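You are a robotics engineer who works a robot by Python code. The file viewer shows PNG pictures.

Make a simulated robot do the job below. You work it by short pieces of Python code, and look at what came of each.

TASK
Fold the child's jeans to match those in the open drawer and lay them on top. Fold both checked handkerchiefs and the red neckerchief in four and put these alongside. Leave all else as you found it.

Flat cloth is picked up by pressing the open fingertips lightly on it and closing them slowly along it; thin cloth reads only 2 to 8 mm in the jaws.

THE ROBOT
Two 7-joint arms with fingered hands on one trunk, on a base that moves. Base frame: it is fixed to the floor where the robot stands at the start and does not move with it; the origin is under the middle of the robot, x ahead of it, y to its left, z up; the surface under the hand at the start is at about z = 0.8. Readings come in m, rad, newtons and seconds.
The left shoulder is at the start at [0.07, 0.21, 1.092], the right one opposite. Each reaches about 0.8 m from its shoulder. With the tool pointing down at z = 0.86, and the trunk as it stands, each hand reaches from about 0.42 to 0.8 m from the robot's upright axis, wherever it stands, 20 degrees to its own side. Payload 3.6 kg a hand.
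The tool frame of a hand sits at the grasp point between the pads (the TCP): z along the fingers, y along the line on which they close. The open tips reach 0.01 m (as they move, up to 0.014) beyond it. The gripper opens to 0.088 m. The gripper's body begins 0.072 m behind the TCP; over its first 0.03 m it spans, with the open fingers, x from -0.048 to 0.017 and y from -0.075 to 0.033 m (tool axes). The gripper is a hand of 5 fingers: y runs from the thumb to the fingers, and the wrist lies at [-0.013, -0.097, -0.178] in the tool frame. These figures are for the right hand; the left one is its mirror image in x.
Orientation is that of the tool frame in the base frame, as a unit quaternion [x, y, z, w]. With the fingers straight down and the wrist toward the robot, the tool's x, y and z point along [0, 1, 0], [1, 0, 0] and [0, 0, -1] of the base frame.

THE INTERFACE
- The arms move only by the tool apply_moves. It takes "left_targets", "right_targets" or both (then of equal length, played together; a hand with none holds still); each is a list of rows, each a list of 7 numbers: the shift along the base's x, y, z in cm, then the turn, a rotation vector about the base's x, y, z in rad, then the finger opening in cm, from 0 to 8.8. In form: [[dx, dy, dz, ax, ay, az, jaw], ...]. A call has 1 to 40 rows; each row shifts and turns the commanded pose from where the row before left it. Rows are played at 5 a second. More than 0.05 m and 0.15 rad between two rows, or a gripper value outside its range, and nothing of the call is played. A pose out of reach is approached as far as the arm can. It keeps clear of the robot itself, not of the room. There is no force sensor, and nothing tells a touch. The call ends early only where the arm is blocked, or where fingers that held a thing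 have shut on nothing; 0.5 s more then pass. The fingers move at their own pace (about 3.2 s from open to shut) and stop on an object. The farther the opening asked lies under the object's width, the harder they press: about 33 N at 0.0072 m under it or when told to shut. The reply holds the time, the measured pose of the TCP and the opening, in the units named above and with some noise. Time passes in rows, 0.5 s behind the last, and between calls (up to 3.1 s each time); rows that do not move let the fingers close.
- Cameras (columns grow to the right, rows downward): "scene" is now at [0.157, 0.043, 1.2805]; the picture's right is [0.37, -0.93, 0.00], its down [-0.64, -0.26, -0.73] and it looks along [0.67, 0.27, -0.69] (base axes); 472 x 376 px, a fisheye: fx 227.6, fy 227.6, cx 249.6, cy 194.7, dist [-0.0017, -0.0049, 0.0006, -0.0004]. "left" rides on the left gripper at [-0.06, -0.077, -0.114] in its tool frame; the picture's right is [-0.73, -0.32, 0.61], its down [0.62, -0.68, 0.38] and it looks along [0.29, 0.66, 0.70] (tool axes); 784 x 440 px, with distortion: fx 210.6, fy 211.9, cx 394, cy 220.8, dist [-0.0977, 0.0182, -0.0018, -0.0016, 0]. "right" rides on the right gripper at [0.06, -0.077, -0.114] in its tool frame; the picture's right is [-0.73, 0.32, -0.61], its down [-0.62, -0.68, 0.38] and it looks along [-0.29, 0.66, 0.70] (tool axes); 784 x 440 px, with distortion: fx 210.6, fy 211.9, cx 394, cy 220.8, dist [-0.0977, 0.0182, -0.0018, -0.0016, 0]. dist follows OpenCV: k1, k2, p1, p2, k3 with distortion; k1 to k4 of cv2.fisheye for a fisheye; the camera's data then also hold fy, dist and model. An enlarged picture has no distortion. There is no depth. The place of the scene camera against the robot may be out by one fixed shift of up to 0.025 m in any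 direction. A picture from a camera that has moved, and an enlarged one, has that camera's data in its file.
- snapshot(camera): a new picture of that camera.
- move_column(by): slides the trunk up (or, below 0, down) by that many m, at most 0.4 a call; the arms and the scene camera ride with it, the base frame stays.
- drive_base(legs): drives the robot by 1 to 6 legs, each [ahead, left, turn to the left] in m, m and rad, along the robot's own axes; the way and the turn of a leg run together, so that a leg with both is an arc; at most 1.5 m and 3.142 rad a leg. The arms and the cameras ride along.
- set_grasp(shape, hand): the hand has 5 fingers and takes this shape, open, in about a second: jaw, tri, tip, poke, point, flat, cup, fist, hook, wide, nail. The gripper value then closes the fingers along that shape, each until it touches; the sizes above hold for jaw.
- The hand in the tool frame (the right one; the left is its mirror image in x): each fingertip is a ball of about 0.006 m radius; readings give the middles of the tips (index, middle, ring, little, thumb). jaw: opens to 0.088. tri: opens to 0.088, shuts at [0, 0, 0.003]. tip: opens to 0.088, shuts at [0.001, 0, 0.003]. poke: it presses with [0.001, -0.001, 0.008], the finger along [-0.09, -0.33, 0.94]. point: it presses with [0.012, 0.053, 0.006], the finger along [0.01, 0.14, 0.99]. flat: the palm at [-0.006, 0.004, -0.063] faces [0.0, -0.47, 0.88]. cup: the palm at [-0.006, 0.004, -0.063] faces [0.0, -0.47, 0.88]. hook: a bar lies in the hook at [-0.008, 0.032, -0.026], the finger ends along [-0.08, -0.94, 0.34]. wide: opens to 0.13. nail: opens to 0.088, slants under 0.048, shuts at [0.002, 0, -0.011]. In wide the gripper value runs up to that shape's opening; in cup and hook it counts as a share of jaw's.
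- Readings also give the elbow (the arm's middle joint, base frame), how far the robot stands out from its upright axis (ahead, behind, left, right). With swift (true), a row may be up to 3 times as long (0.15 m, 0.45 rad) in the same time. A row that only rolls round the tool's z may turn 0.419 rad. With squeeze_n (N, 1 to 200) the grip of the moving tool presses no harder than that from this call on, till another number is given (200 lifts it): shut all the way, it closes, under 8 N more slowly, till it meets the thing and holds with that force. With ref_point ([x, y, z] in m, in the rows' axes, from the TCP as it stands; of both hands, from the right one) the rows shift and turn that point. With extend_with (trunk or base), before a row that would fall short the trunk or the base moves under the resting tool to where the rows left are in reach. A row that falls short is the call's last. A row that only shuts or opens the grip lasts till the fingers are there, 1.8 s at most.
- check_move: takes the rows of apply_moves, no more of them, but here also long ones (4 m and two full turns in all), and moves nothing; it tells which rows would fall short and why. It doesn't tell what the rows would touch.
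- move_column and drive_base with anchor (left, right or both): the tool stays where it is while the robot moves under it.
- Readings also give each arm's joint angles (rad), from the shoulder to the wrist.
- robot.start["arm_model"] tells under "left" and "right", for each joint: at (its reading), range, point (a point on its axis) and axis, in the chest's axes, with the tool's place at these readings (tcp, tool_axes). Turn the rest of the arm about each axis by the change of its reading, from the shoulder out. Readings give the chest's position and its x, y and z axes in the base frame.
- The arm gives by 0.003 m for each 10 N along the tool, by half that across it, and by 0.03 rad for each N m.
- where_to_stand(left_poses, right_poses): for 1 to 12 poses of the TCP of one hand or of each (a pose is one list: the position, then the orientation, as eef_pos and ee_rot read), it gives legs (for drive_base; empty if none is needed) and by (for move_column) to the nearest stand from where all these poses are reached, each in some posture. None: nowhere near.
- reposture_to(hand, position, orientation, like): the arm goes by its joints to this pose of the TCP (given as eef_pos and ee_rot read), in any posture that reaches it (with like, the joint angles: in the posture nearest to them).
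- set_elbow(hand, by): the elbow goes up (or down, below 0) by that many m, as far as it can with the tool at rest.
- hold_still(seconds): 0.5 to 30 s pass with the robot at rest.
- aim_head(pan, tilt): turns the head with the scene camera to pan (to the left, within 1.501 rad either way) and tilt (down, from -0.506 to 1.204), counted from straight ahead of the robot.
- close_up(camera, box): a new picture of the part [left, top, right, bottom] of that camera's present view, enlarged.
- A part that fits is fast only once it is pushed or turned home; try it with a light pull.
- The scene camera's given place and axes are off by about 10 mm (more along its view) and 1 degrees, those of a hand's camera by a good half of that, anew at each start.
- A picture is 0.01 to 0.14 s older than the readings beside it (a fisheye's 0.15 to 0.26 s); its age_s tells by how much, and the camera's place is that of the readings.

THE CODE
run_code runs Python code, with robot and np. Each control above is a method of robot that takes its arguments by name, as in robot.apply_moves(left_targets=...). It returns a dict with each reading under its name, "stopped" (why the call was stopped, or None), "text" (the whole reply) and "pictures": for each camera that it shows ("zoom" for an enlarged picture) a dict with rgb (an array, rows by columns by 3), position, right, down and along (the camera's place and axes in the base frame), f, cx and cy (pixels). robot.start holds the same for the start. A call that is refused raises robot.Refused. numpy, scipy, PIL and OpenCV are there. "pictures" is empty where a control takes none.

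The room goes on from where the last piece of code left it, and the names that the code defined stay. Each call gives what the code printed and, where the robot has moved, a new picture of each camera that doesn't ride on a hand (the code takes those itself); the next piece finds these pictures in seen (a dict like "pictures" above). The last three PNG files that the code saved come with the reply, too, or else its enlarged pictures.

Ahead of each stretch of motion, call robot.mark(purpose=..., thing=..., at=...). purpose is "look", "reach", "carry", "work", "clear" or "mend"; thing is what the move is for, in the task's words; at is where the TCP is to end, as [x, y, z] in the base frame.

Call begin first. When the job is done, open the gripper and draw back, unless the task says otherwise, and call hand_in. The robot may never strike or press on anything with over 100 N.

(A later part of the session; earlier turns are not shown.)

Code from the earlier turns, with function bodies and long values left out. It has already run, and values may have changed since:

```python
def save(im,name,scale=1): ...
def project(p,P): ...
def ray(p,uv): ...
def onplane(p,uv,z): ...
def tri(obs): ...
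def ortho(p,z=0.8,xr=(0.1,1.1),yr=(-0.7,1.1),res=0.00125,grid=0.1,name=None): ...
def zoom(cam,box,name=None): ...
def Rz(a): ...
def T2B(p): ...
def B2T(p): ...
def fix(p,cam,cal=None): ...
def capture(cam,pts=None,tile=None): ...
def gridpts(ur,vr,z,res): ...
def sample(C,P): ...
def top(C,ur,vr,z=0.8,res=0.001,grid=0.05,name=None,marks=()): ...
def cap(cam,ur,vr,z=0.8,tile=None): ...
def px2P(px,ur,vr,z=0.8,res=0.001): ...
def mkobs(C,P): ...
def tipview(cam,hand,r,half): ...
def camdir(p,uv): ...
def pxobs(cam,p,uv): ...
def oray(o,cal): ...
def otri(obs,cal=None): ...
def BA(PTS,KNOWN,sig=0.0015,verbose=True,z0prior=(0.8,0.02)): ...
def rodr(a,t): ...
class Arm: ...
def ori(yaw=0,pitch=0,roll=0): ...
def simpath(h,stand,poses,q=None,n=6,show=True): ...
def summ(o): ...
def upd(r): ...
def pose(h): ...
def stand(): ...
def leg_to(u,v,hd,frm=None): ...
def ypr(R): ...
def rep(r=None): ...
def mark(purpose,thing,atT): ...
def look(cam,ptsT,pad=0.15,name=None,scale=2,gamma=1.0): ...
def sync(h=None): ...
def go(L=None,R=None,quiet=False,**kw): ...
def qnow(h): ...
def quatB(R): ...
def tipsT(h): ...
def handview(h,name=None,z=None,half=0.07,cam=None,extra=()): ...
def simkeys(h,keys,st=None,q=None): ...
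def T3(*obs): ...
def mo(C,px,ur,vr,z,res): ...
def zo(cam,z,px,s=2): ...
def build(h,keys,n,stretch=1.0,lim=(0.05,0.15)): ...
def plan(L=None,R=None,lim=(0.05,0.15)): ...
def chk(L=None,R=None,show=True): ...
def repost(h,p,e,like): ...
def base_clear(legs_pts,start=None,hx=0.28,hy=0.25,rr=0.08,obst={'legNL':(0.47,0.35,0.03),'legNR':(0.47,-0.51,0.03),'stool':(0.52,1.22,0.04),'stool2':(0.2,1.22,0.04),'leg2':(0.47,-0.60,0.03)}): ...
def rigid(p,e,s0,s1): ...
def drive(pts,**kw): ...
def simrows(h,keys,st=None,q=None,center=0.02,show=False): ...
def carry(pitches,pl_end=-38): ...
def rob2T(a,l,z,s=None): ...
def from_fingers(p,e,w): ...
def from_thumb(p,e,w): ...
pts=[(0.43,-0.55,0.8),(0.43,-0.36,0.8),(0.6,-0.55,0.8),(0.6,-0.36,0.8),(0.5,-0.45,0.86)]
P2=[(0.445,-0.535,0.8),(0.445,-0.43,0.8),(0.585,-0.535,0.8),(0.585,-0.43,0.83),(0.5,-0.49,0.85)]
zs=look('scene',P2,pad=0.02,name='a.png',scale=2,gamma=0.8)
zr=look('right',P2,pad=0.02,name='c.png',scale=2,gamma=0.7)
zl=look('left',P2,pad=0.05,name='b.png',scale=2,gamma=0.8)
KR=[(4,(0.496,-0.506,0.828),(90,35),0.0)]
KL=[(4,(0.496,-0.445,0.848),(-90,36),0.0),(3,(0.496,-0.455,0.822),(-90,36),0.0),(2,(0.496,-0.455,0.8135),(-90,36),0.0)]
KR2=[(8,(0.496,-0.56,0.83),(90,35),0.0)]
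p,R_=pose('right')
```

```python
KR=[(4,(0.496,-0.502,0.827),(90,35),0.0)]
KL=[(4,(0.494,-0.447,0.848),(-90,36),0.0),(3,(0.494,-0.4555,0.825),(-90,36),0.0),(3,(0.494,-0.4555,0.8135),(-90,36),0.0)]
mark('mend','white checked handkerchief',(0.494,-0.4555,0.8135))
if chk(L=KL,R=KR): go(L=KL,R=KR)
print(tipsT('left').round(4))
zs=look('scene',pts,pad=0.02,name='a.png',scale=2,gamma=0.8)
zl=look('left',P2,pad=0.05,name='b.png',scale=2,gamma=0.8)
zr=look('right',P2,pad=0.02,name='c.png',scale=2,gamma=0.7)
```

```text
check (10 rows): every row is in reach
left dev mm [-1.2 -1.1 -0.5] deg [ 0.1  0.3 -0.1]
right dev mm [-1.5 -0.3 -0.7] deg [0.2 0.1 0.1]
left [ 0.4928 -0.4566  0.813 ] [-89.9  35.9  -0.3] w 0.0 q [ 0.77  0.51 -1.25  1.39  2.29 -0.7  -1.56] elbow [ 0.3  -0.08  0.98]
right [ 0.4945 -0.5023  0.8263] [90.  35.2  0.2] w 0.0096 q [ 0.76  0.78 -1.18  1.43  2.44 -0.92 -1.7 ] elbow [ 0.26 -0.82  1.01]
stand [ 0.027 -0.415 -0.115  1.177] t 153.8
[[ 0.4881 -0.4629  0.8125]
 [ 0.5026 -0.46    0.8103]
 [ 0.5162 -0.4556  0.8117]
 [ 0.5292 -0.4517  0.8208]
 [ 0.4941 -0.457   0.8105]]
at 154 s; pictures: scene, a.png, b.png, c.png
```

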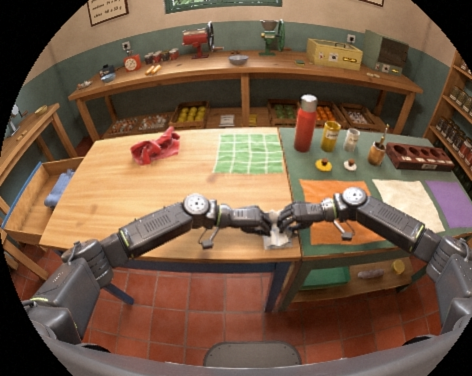

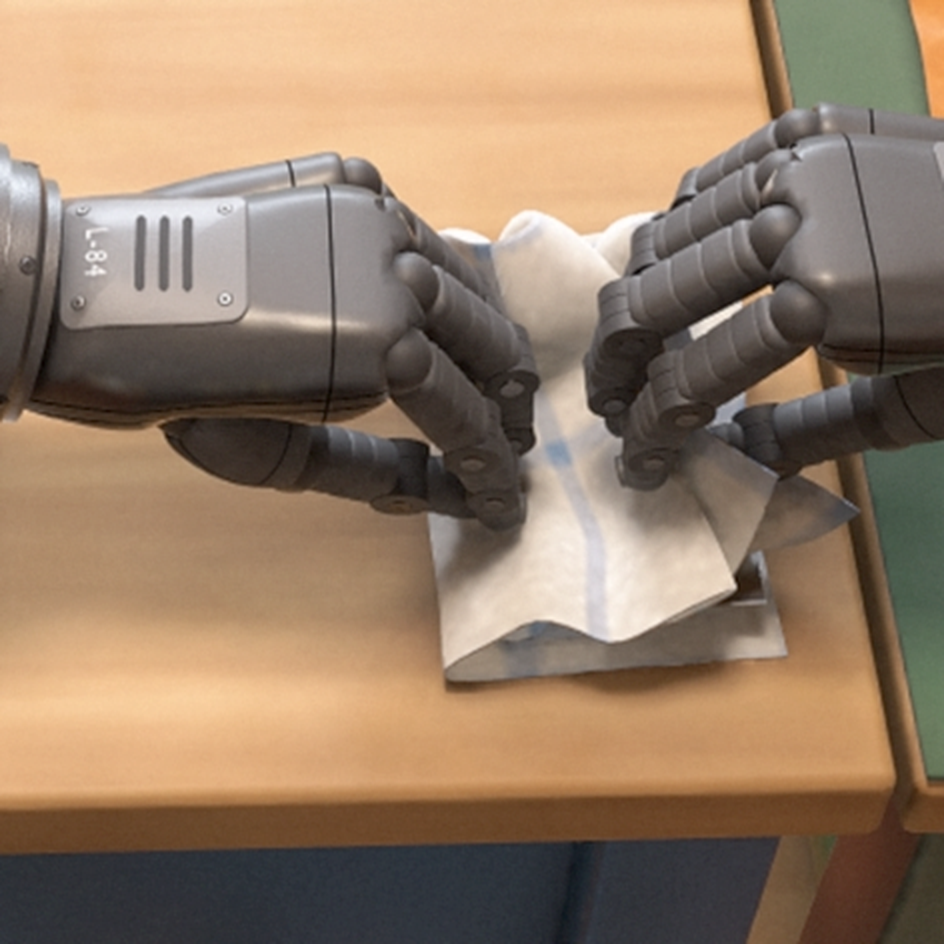

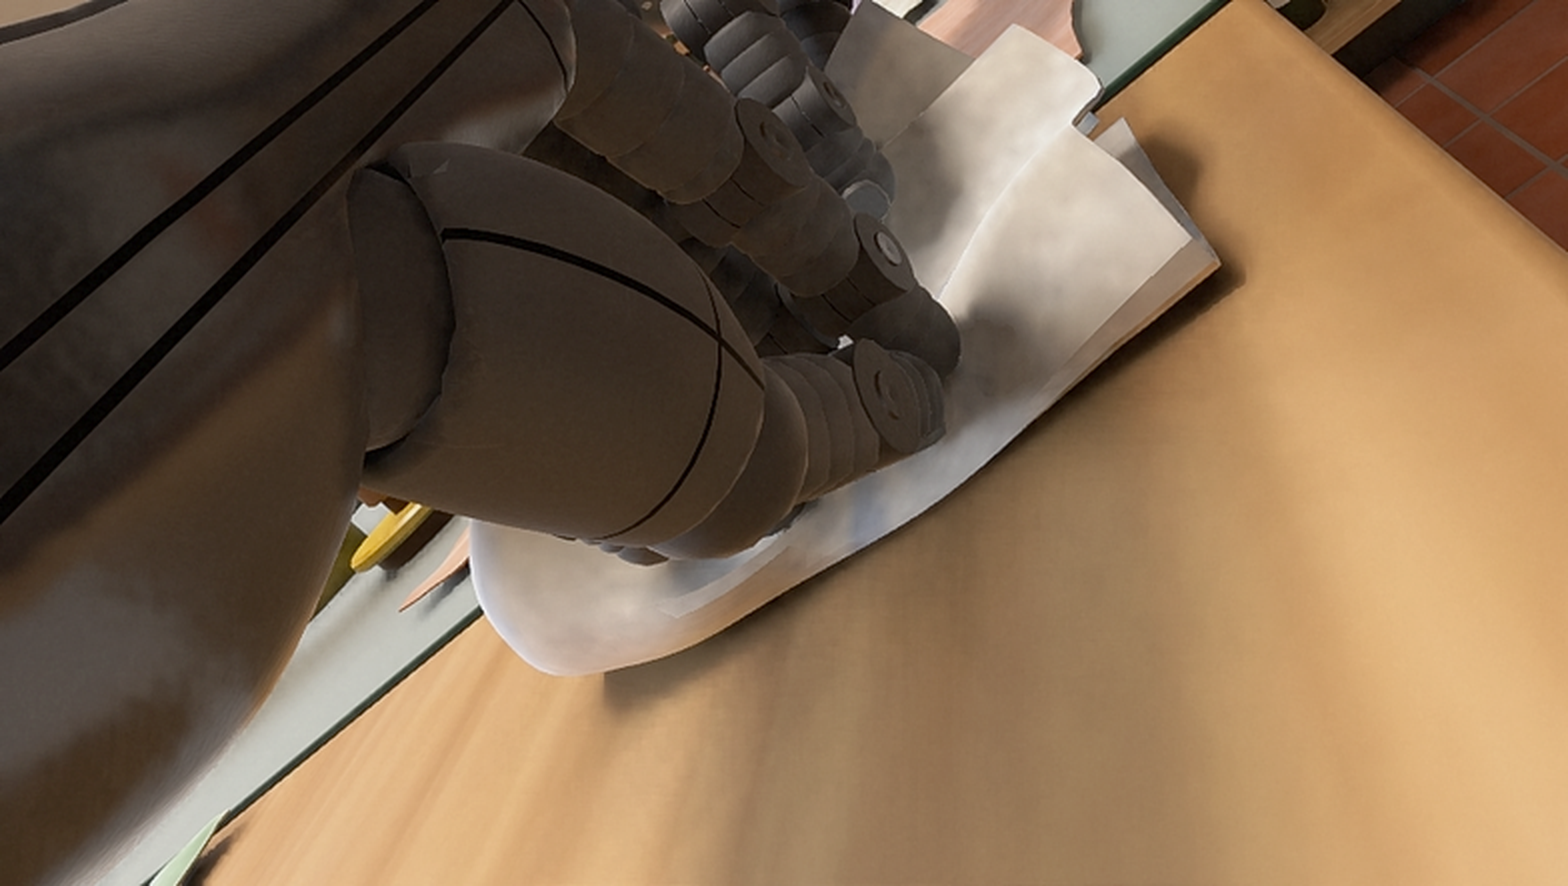

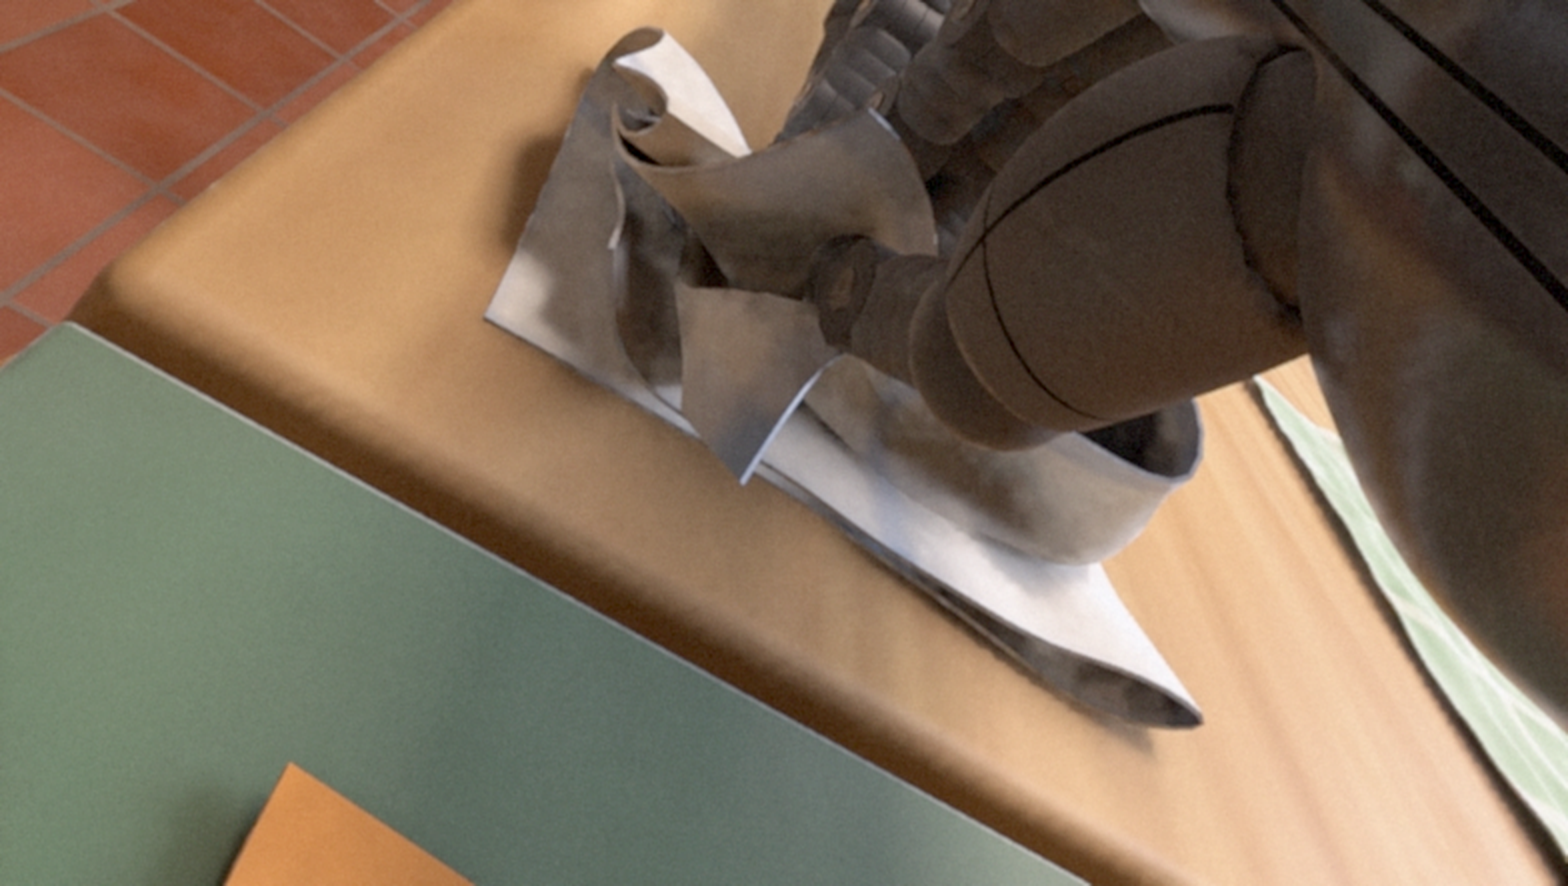

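```python
mark('mend','white checked handkerchief',(0.496,-0.53,0.826))
KL=[(2,(0.494,-0.4555,0.8110),(-90,36),0.0)]
KR=[(2,None,None,0.0),(7,(0.496,-0.528,0.826),(90,35),0.0)]
if chk(L=KL,R=KR): go(L=KL,R=KR,squeeze_n=1.5)
print(tipsT('left').round(4))
P3=[(0.445,-0.57,0.8),(0.445,-0.43,0.8),(0.585,-0.57,0.8),(0.585,-0.43,0.83),(0.5,-0.52,0.85)]
zs=look('scene',P3,pad=0.05,name='a.png',scale=2,gamma=0.8)
zl=look('left',P3,pad=0.05,name='b.png',scale=2,gamma=0.8)
zr=look('right',P3,pad=0.02,name='c.png',scale=2,gamma=0.7)
```

```text
check (9 rows): every row is in reach
left dev mm [-0.7 -1.3  0.3] deg [ 0.   0.3 -0.1]
right dev mm [-1.5 -0.3  0.2] deg [0.2 0.1 0.1]
left [ 0.4933 -0.4568  0.8113] [-89.9  36.   -0.4] w 0.0 q [ 0.77  0.5  -1.25  1.38  2.29 -0.71 -1.57] elbow [ 0.3  -0.08  0.98]
right [ 0.4945 -0.5283  0.8262] [90.  35.2  0.2] w 0.0039 q [ 0.74  0.82 -1.15  1.4   2.46 -0.98 -1.73] elbow [ 0.26 -0.83  1.02]
stand [ 0.027 -0.415 -0.115  1.177] t 156.1
[[ 0.4888 -0.4642  0.8119]
 [ 0.5022 -0.4605  0.8084]
 [ 0.5167 -0.4557  0.81  ]
 [ 0.5296 -0.4518  0.8191]
 [ 0.4932 -0.4567  0.8107]]
at 156 s; pictures: scene, a.png, b.png, c.png
```

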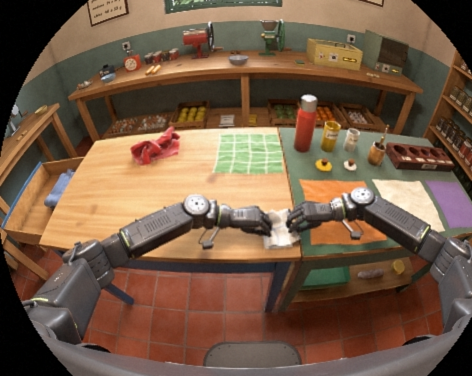

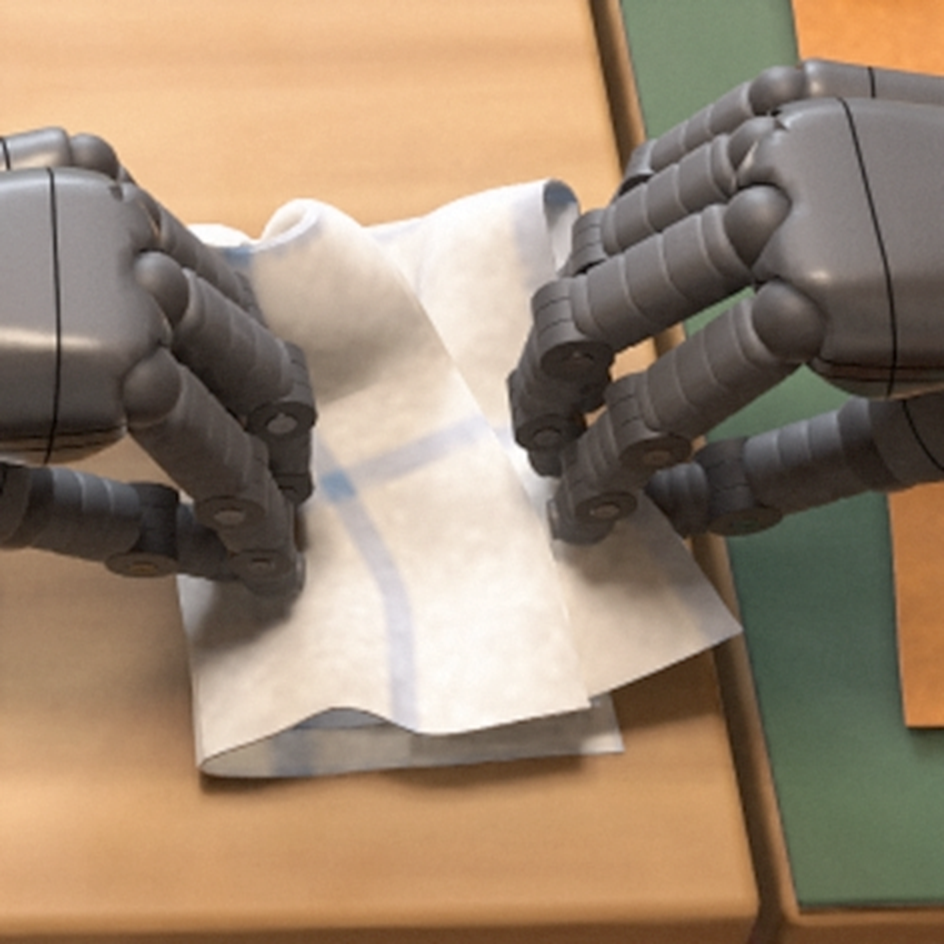

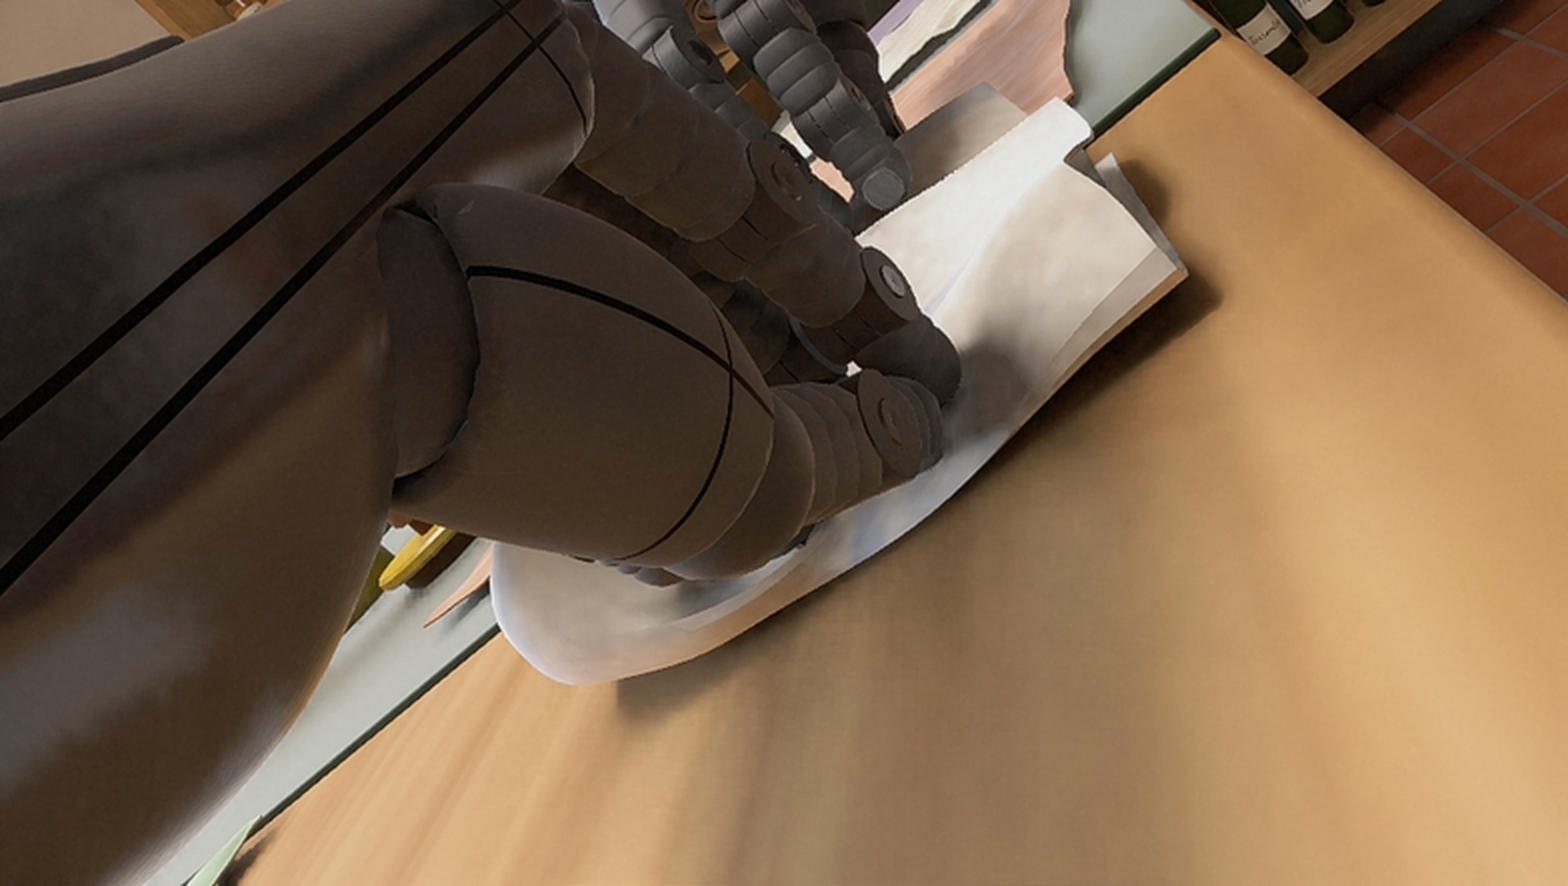

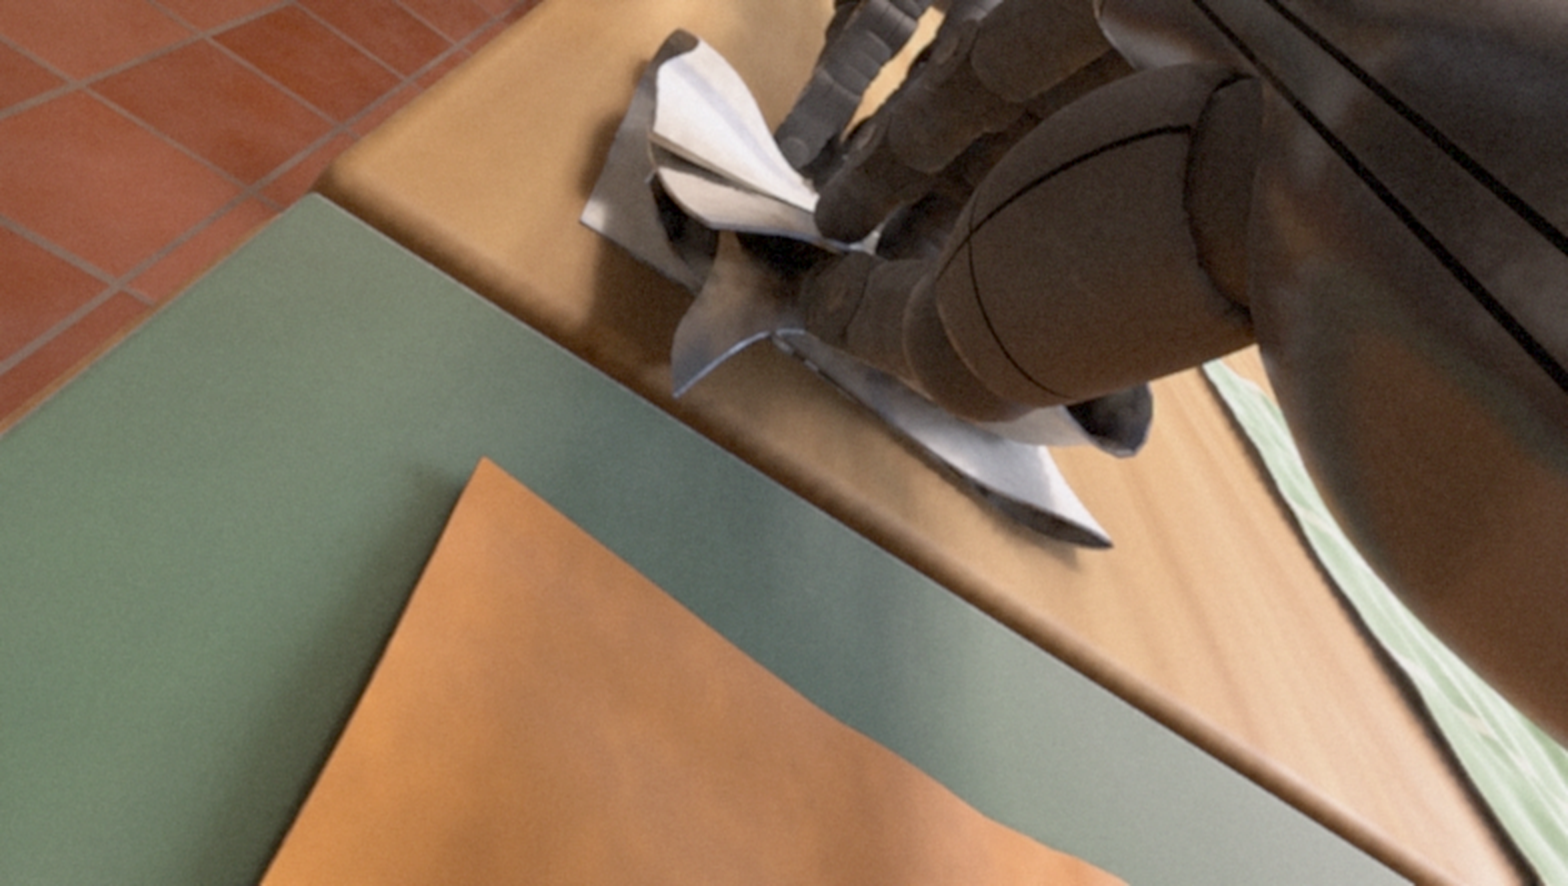

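```python
KR=[(9,(0.498,-0.572,0.828),(90,32),0.0)]
mark('mend','white checked handkerchief',(0.498,-0.572,0.828))
if chk(R=KR): go(R=KR,squeeze_n=3)
P3=[(0.445,-0.60,0.8),(0.445,-0.43,0.8),(0.585,-0.60,0.8),(0.585,-0.43,0.83),(0.5,-0.55,0.85)]
zs=look('scene',P3,pad=0.05,name='a.png',scale=2,gamma=0.8)
zl=look('left',P3,pad=0.05,name='b.png',scale=2,gamma=0.8)
zr=look('right',P3,pad=0.02,name='c.png',scale=2,gamma=0.7)
```

```text
check (9 rows): every row is in reach
right dev mm [-1.8 -0.2  0.1] deg [0.2 0.3 0.1]
left [ 0.4933 -0.4569  0.8114] [-90.   36.   -0.3] w 0.0 q [ 0.77  0.5  -1.25  1.38  2.29 -0.71 -1.57] elbow [ 0.3  -0.08  0.98]
right [ 0.4962 -0.5722  0.8281] [89.9 32.2  0.3] w 0.0021 q [ 0.77  0.88 -1.16  1.38  2.46 -1.05 -1.74] elbow [ 0.25 -0.84  1.03]
stand [ 0.027 -0.415 -0.115  1.178] t 158.4
at 158 s; pictures: scene, a.png, b.png, c.png
```

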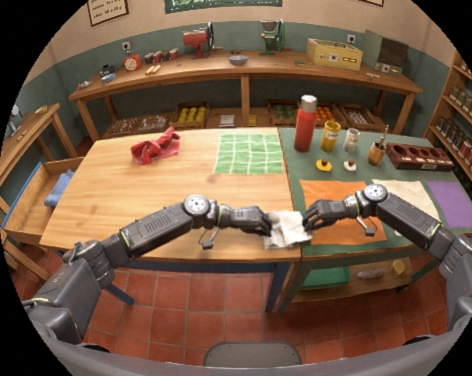

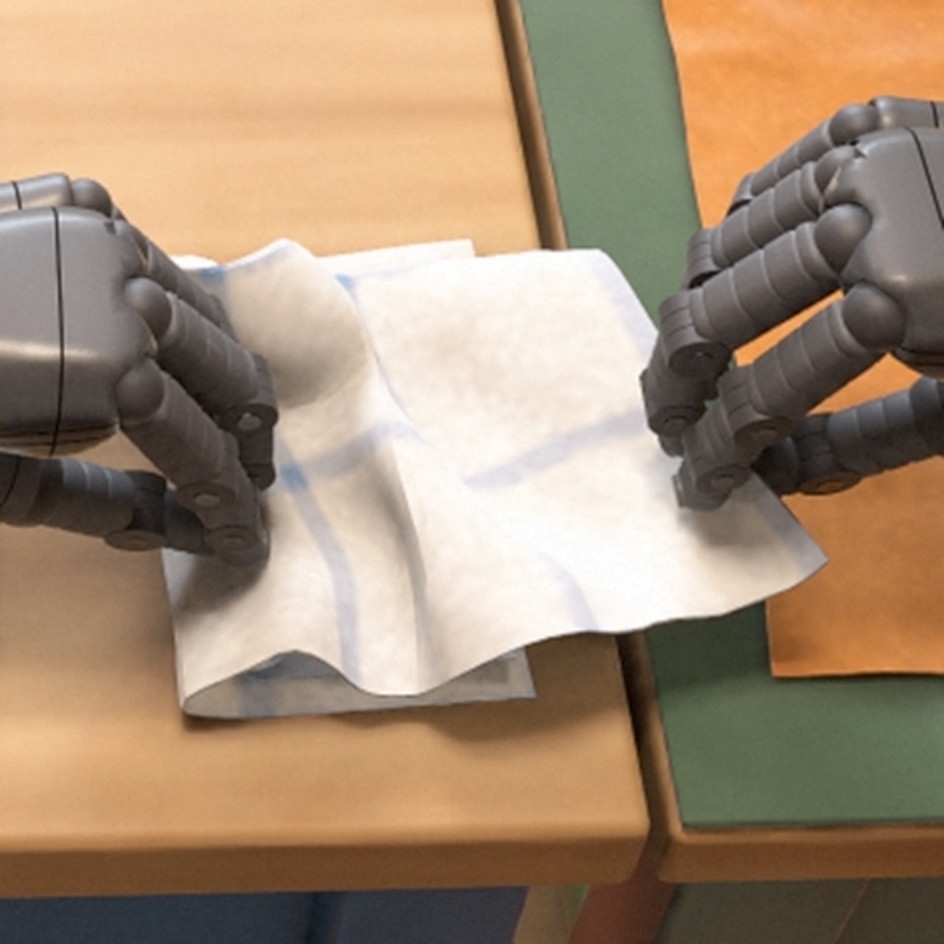

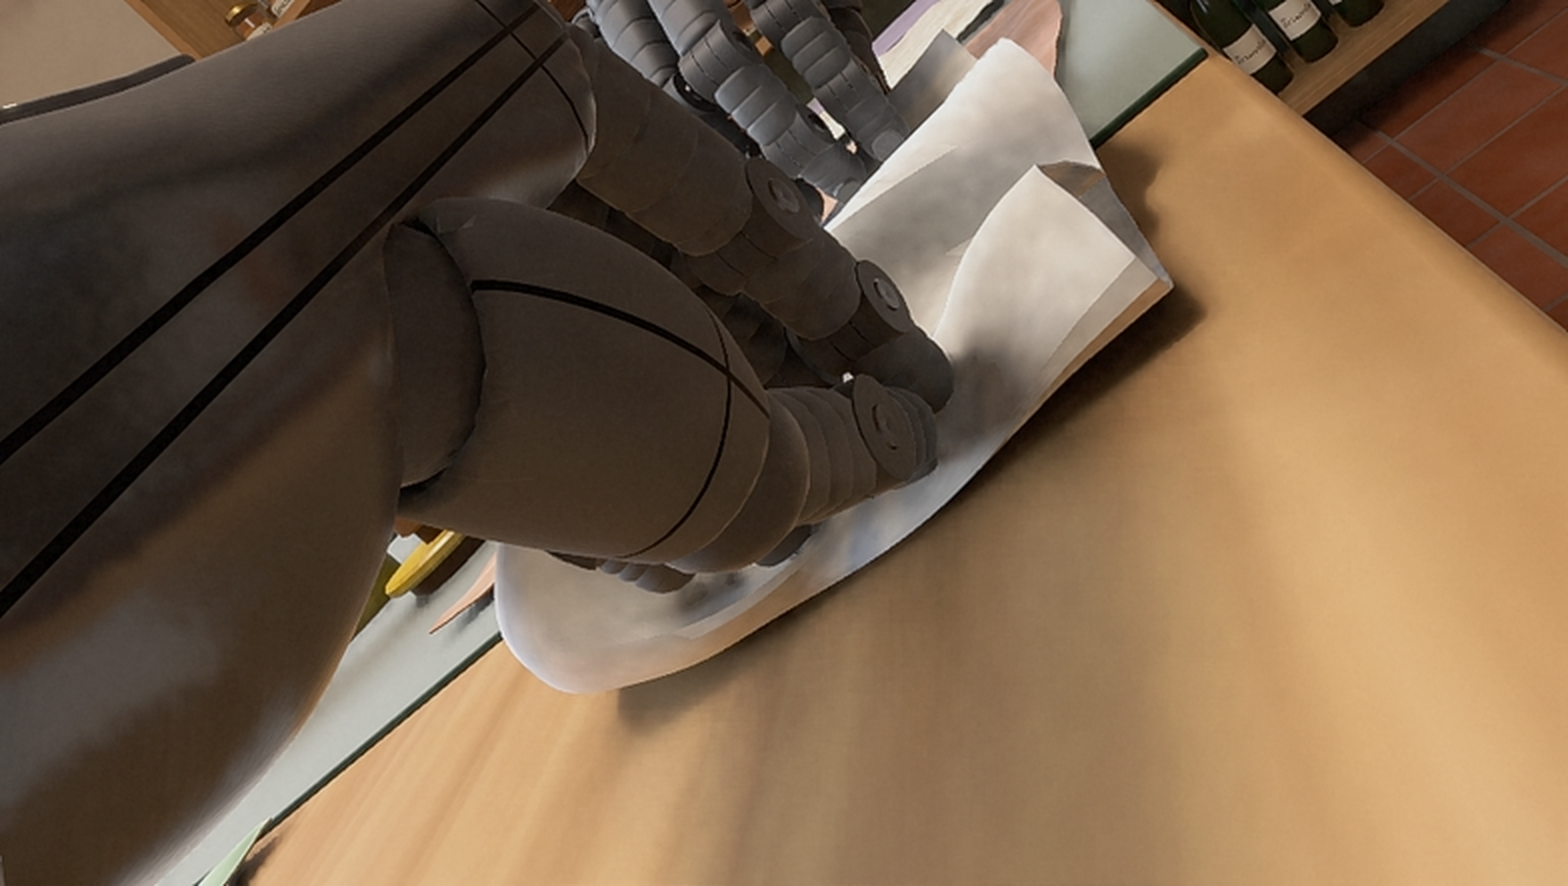

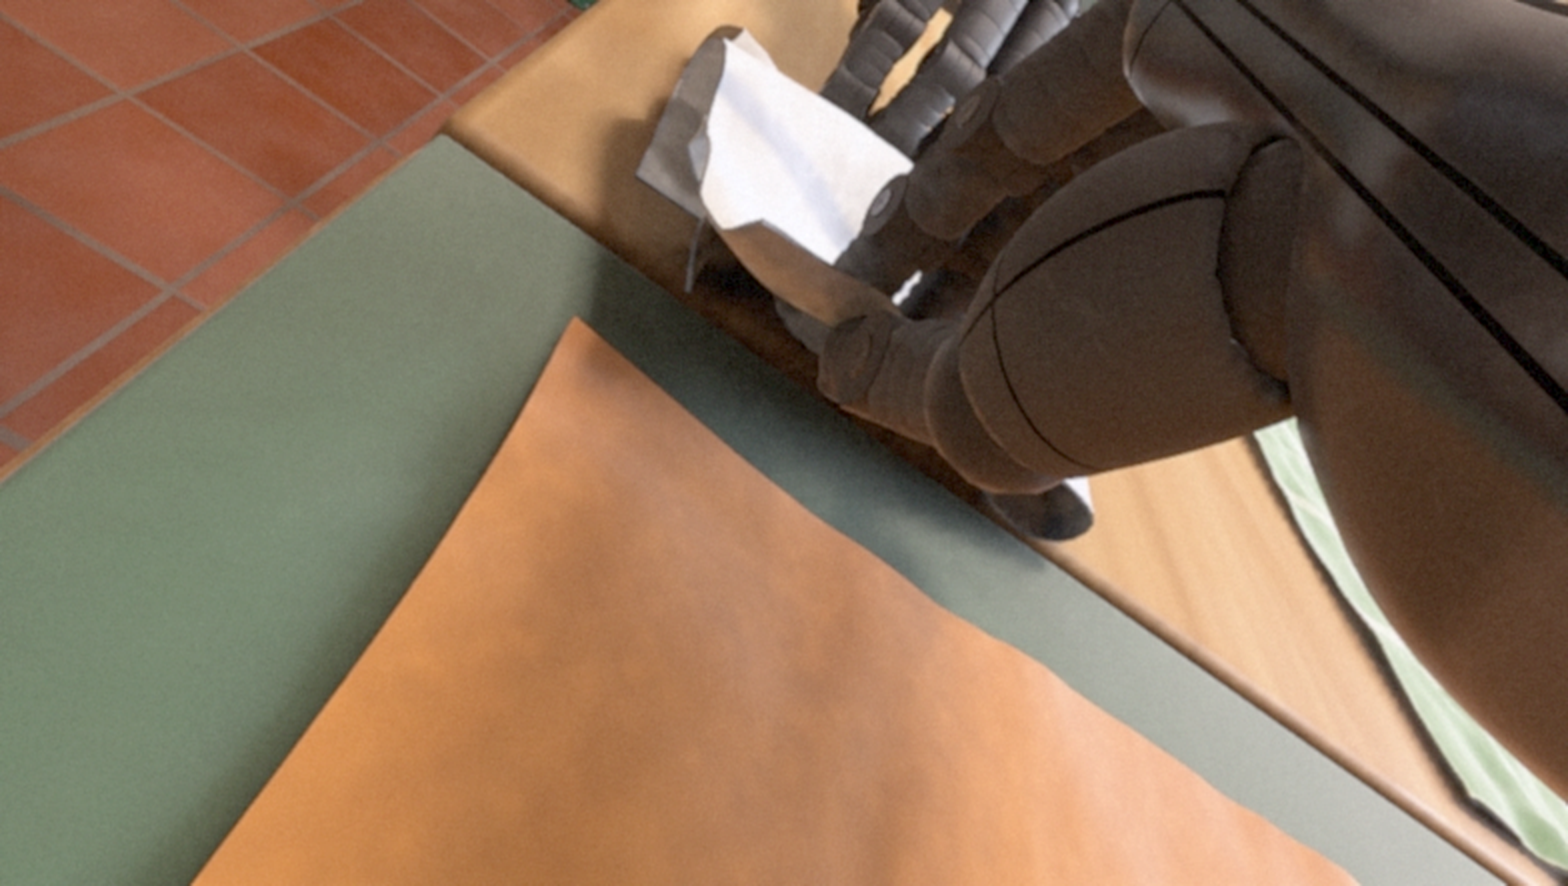

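```python
print(T3(zo('scene',zs,(828,563)),zo('right',zr,(762,220))),T3(zo('scene',zs,(535,697)),zo('right',zr,(637,176))))
KR=[(6,(0.486,-0.591,0.826),(90,30),0.0)]
mark('mend','white checked handkerchief',(0.486,-0.591,0.826))
if chk(R=KR): go(R=KR,squeeze_n=4)
P3=[(0.445,-0.61,0.8),(0.445,-0.43,0.8),(0.585,-0.61,0.8),(0.585,-0.43,0.83),(0.5,-0.55,0.85)]
zs=look('scene',P3,pad=0.05,name='a.png',scale=2,gamma=0.9)
zl=look('left',P3,pad=0.05,name='b.png',scale=2,gamma=0.8)
zr=look('right',P3,pad=0.02,name='c.png',scale=2,gamma=0.6)
```

```text
(array([ 0.466, -0.585,  0.836]), array([0.8, 0.8])) (array([ 0.455, -0.527,  0.801]), array([0.8, 0.8]))
check (6 rows): every row is in reach
right dev mm [-1.6 -0.3  0.2] deg [ 0.2 -0.2 -0.1]
left [ 0.4933 -0.4569  0.8114] [-90.   36.   -0.3] w 0.0 q [ 0.77  0.5  -1.25  1.38  2.29 -0.71 -1.57] elbow [ 0.3  -0.08  0.98]
right [ 0.4844 -0.5913  0.8262] [90.  30.2 -0.2] w 0.0013 q [ 0.75  0.95 -1.15  1.43  2.44 -1.04 -1.74] elbow [ 0.24 -0.86  1.04]
stand [ 0.027 -0.415 -0.115  1.178] t 160.0
at 160 s; pictures: scene, a.png, b.png, c.png
```

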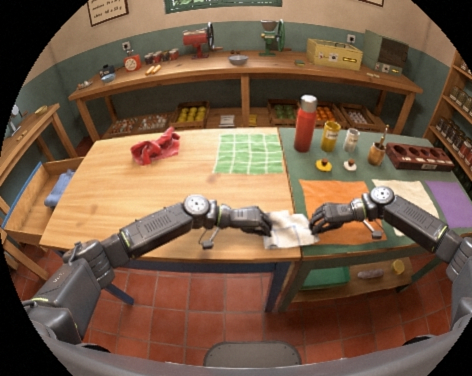

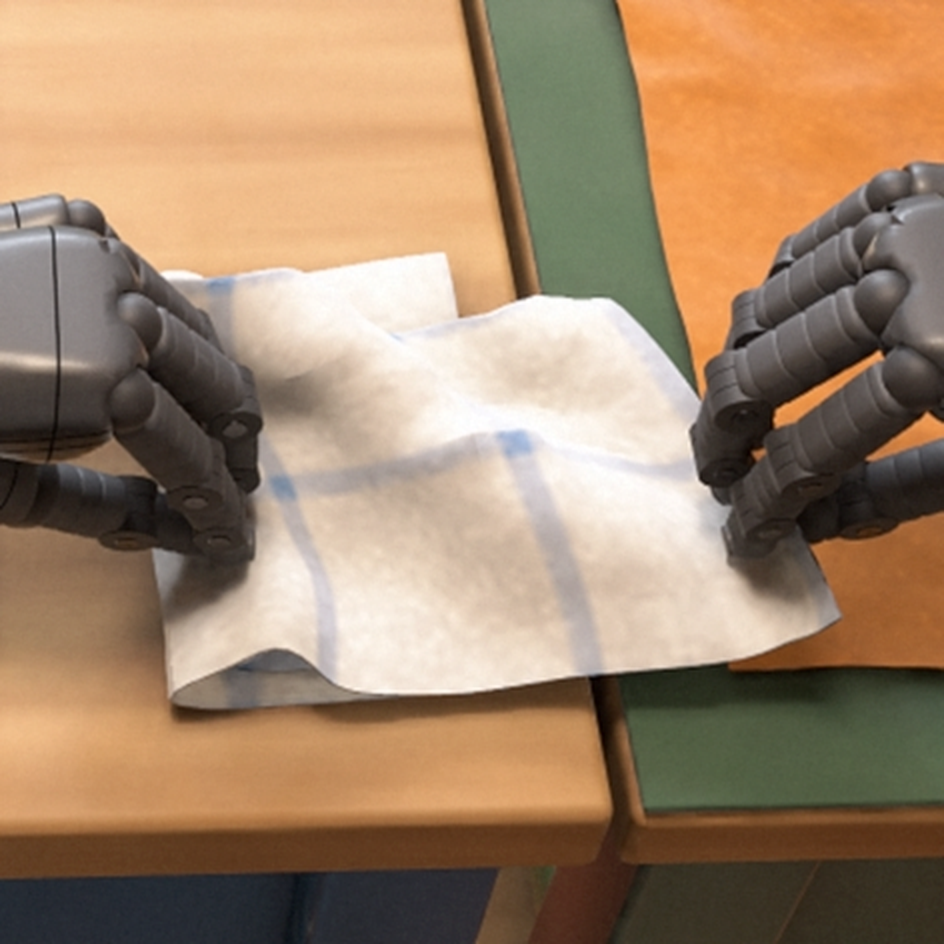

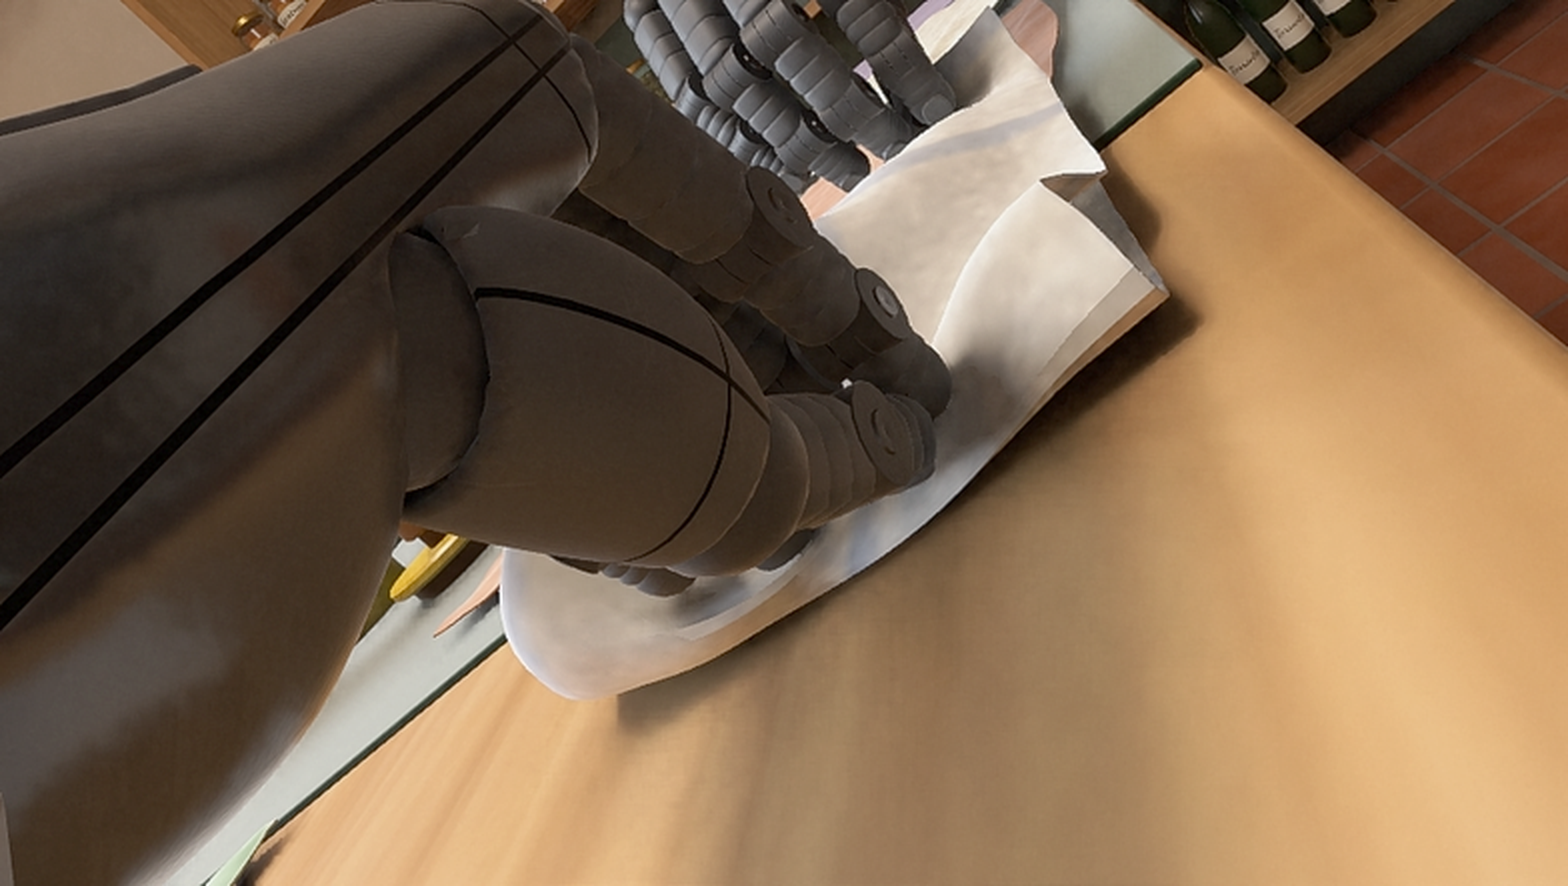

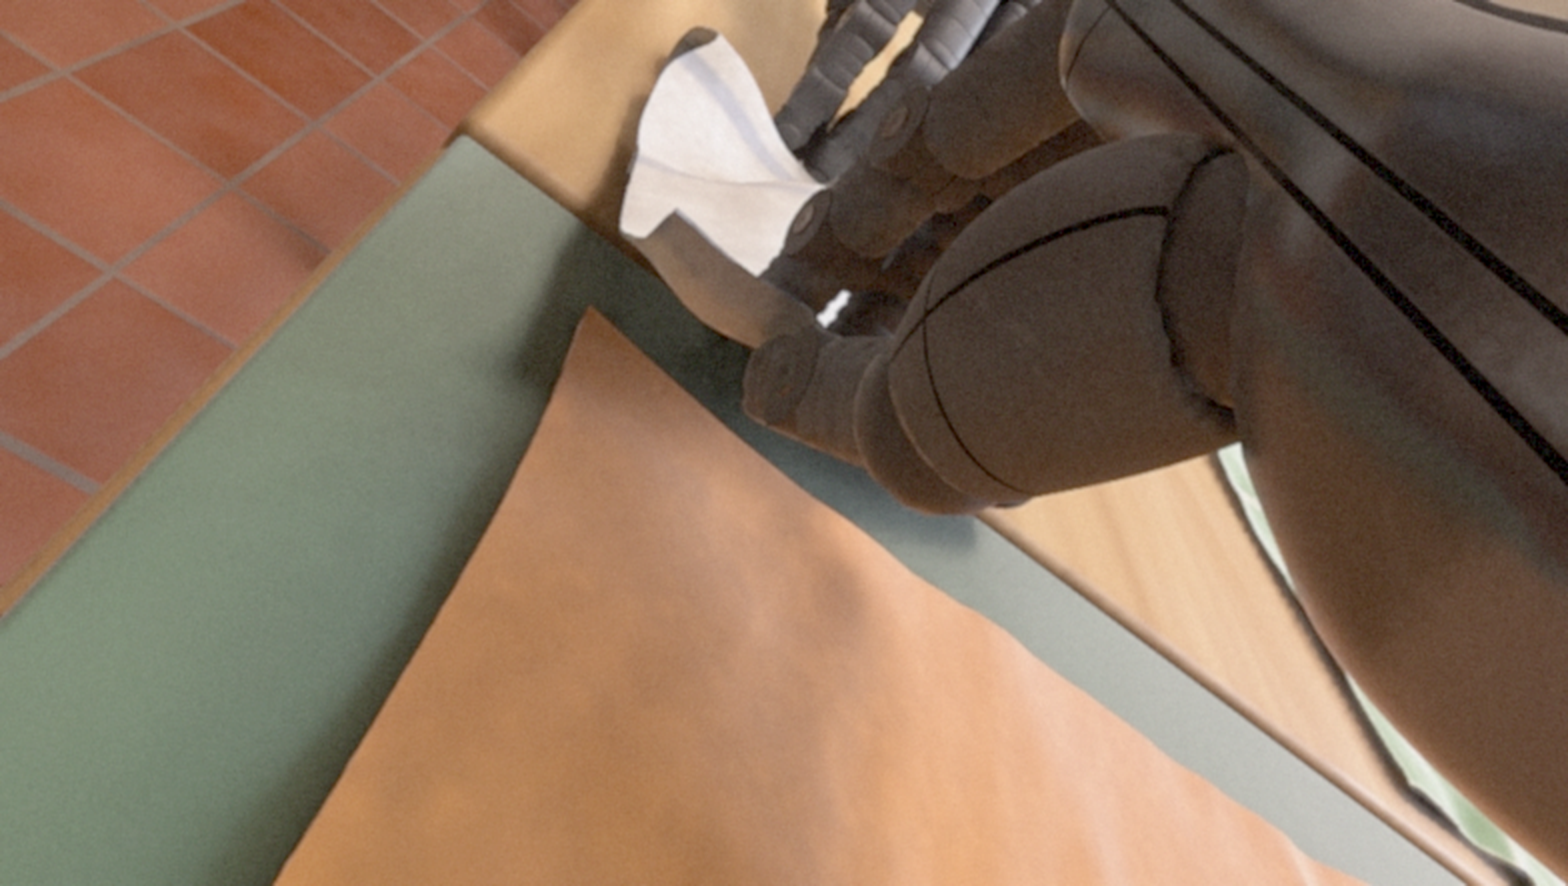

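```python
KL=[(2,(0.494,-0.452,0.835),(-90,36),0.0),(6,(0.50,-0.36,0.85),(-90,33),0.0)]
KR=[(2,None,None,0.0),(7,(0.488,-0.535,0.858),(90,24),0.0)]
mark('mend','white checked handkerchief',(0.488,-0.512,0.825))
if chk(L=KL,R=KR): go(L=KL,R=KR,squeeze_n=6)
P3=[(0.445,-0.56,0.8),(0.445,-0.40,0.8),(0.585,-0.56,0.8),(0.585,-0.40,0.83),(0.5,-0.53,0.87)]
zs=look('scene',P3,pad=0.05,name='a.png',scale=2,gamma=0.9)
zl=look('left',P3,pad=0.05,name='b.png',scale=2,gamma=0.8)
zr=look('right',P3,pad=0.02,name='c.png',scale=2,gamma=0.6)
```

```text
check (9 rows): every row is in reach
left dev mm [-0.2 -0.7 -1.6] deg [-0.2  0.1  0. ]
right dev mm [-1.1 -0.  -0.4] deg [ 0.3 -0.3 -0.1]
left [ 0.4998 -0.3607  0.8484] [-89.9  33.2  -0.1] w 0.0 q [ 0.81  0.75 -1.2   1.52  2.32 -0.82 -1.52] elbow [ 0.28 -0.01  1.02]
right [ 0.4869 -0.535   0.8576] [90.  24.3 -0.3] w 0.0 q [ 0.9   0.93 -1.27  1.63  2.26 -0.87 -1.44] elbow [ 0.26 -0.85  1.06]
stand [ 0.027 -0.415 -0.115  1.178] t 162.2
at 162 s; pictures: scene, a.png, b.png, c.png
```

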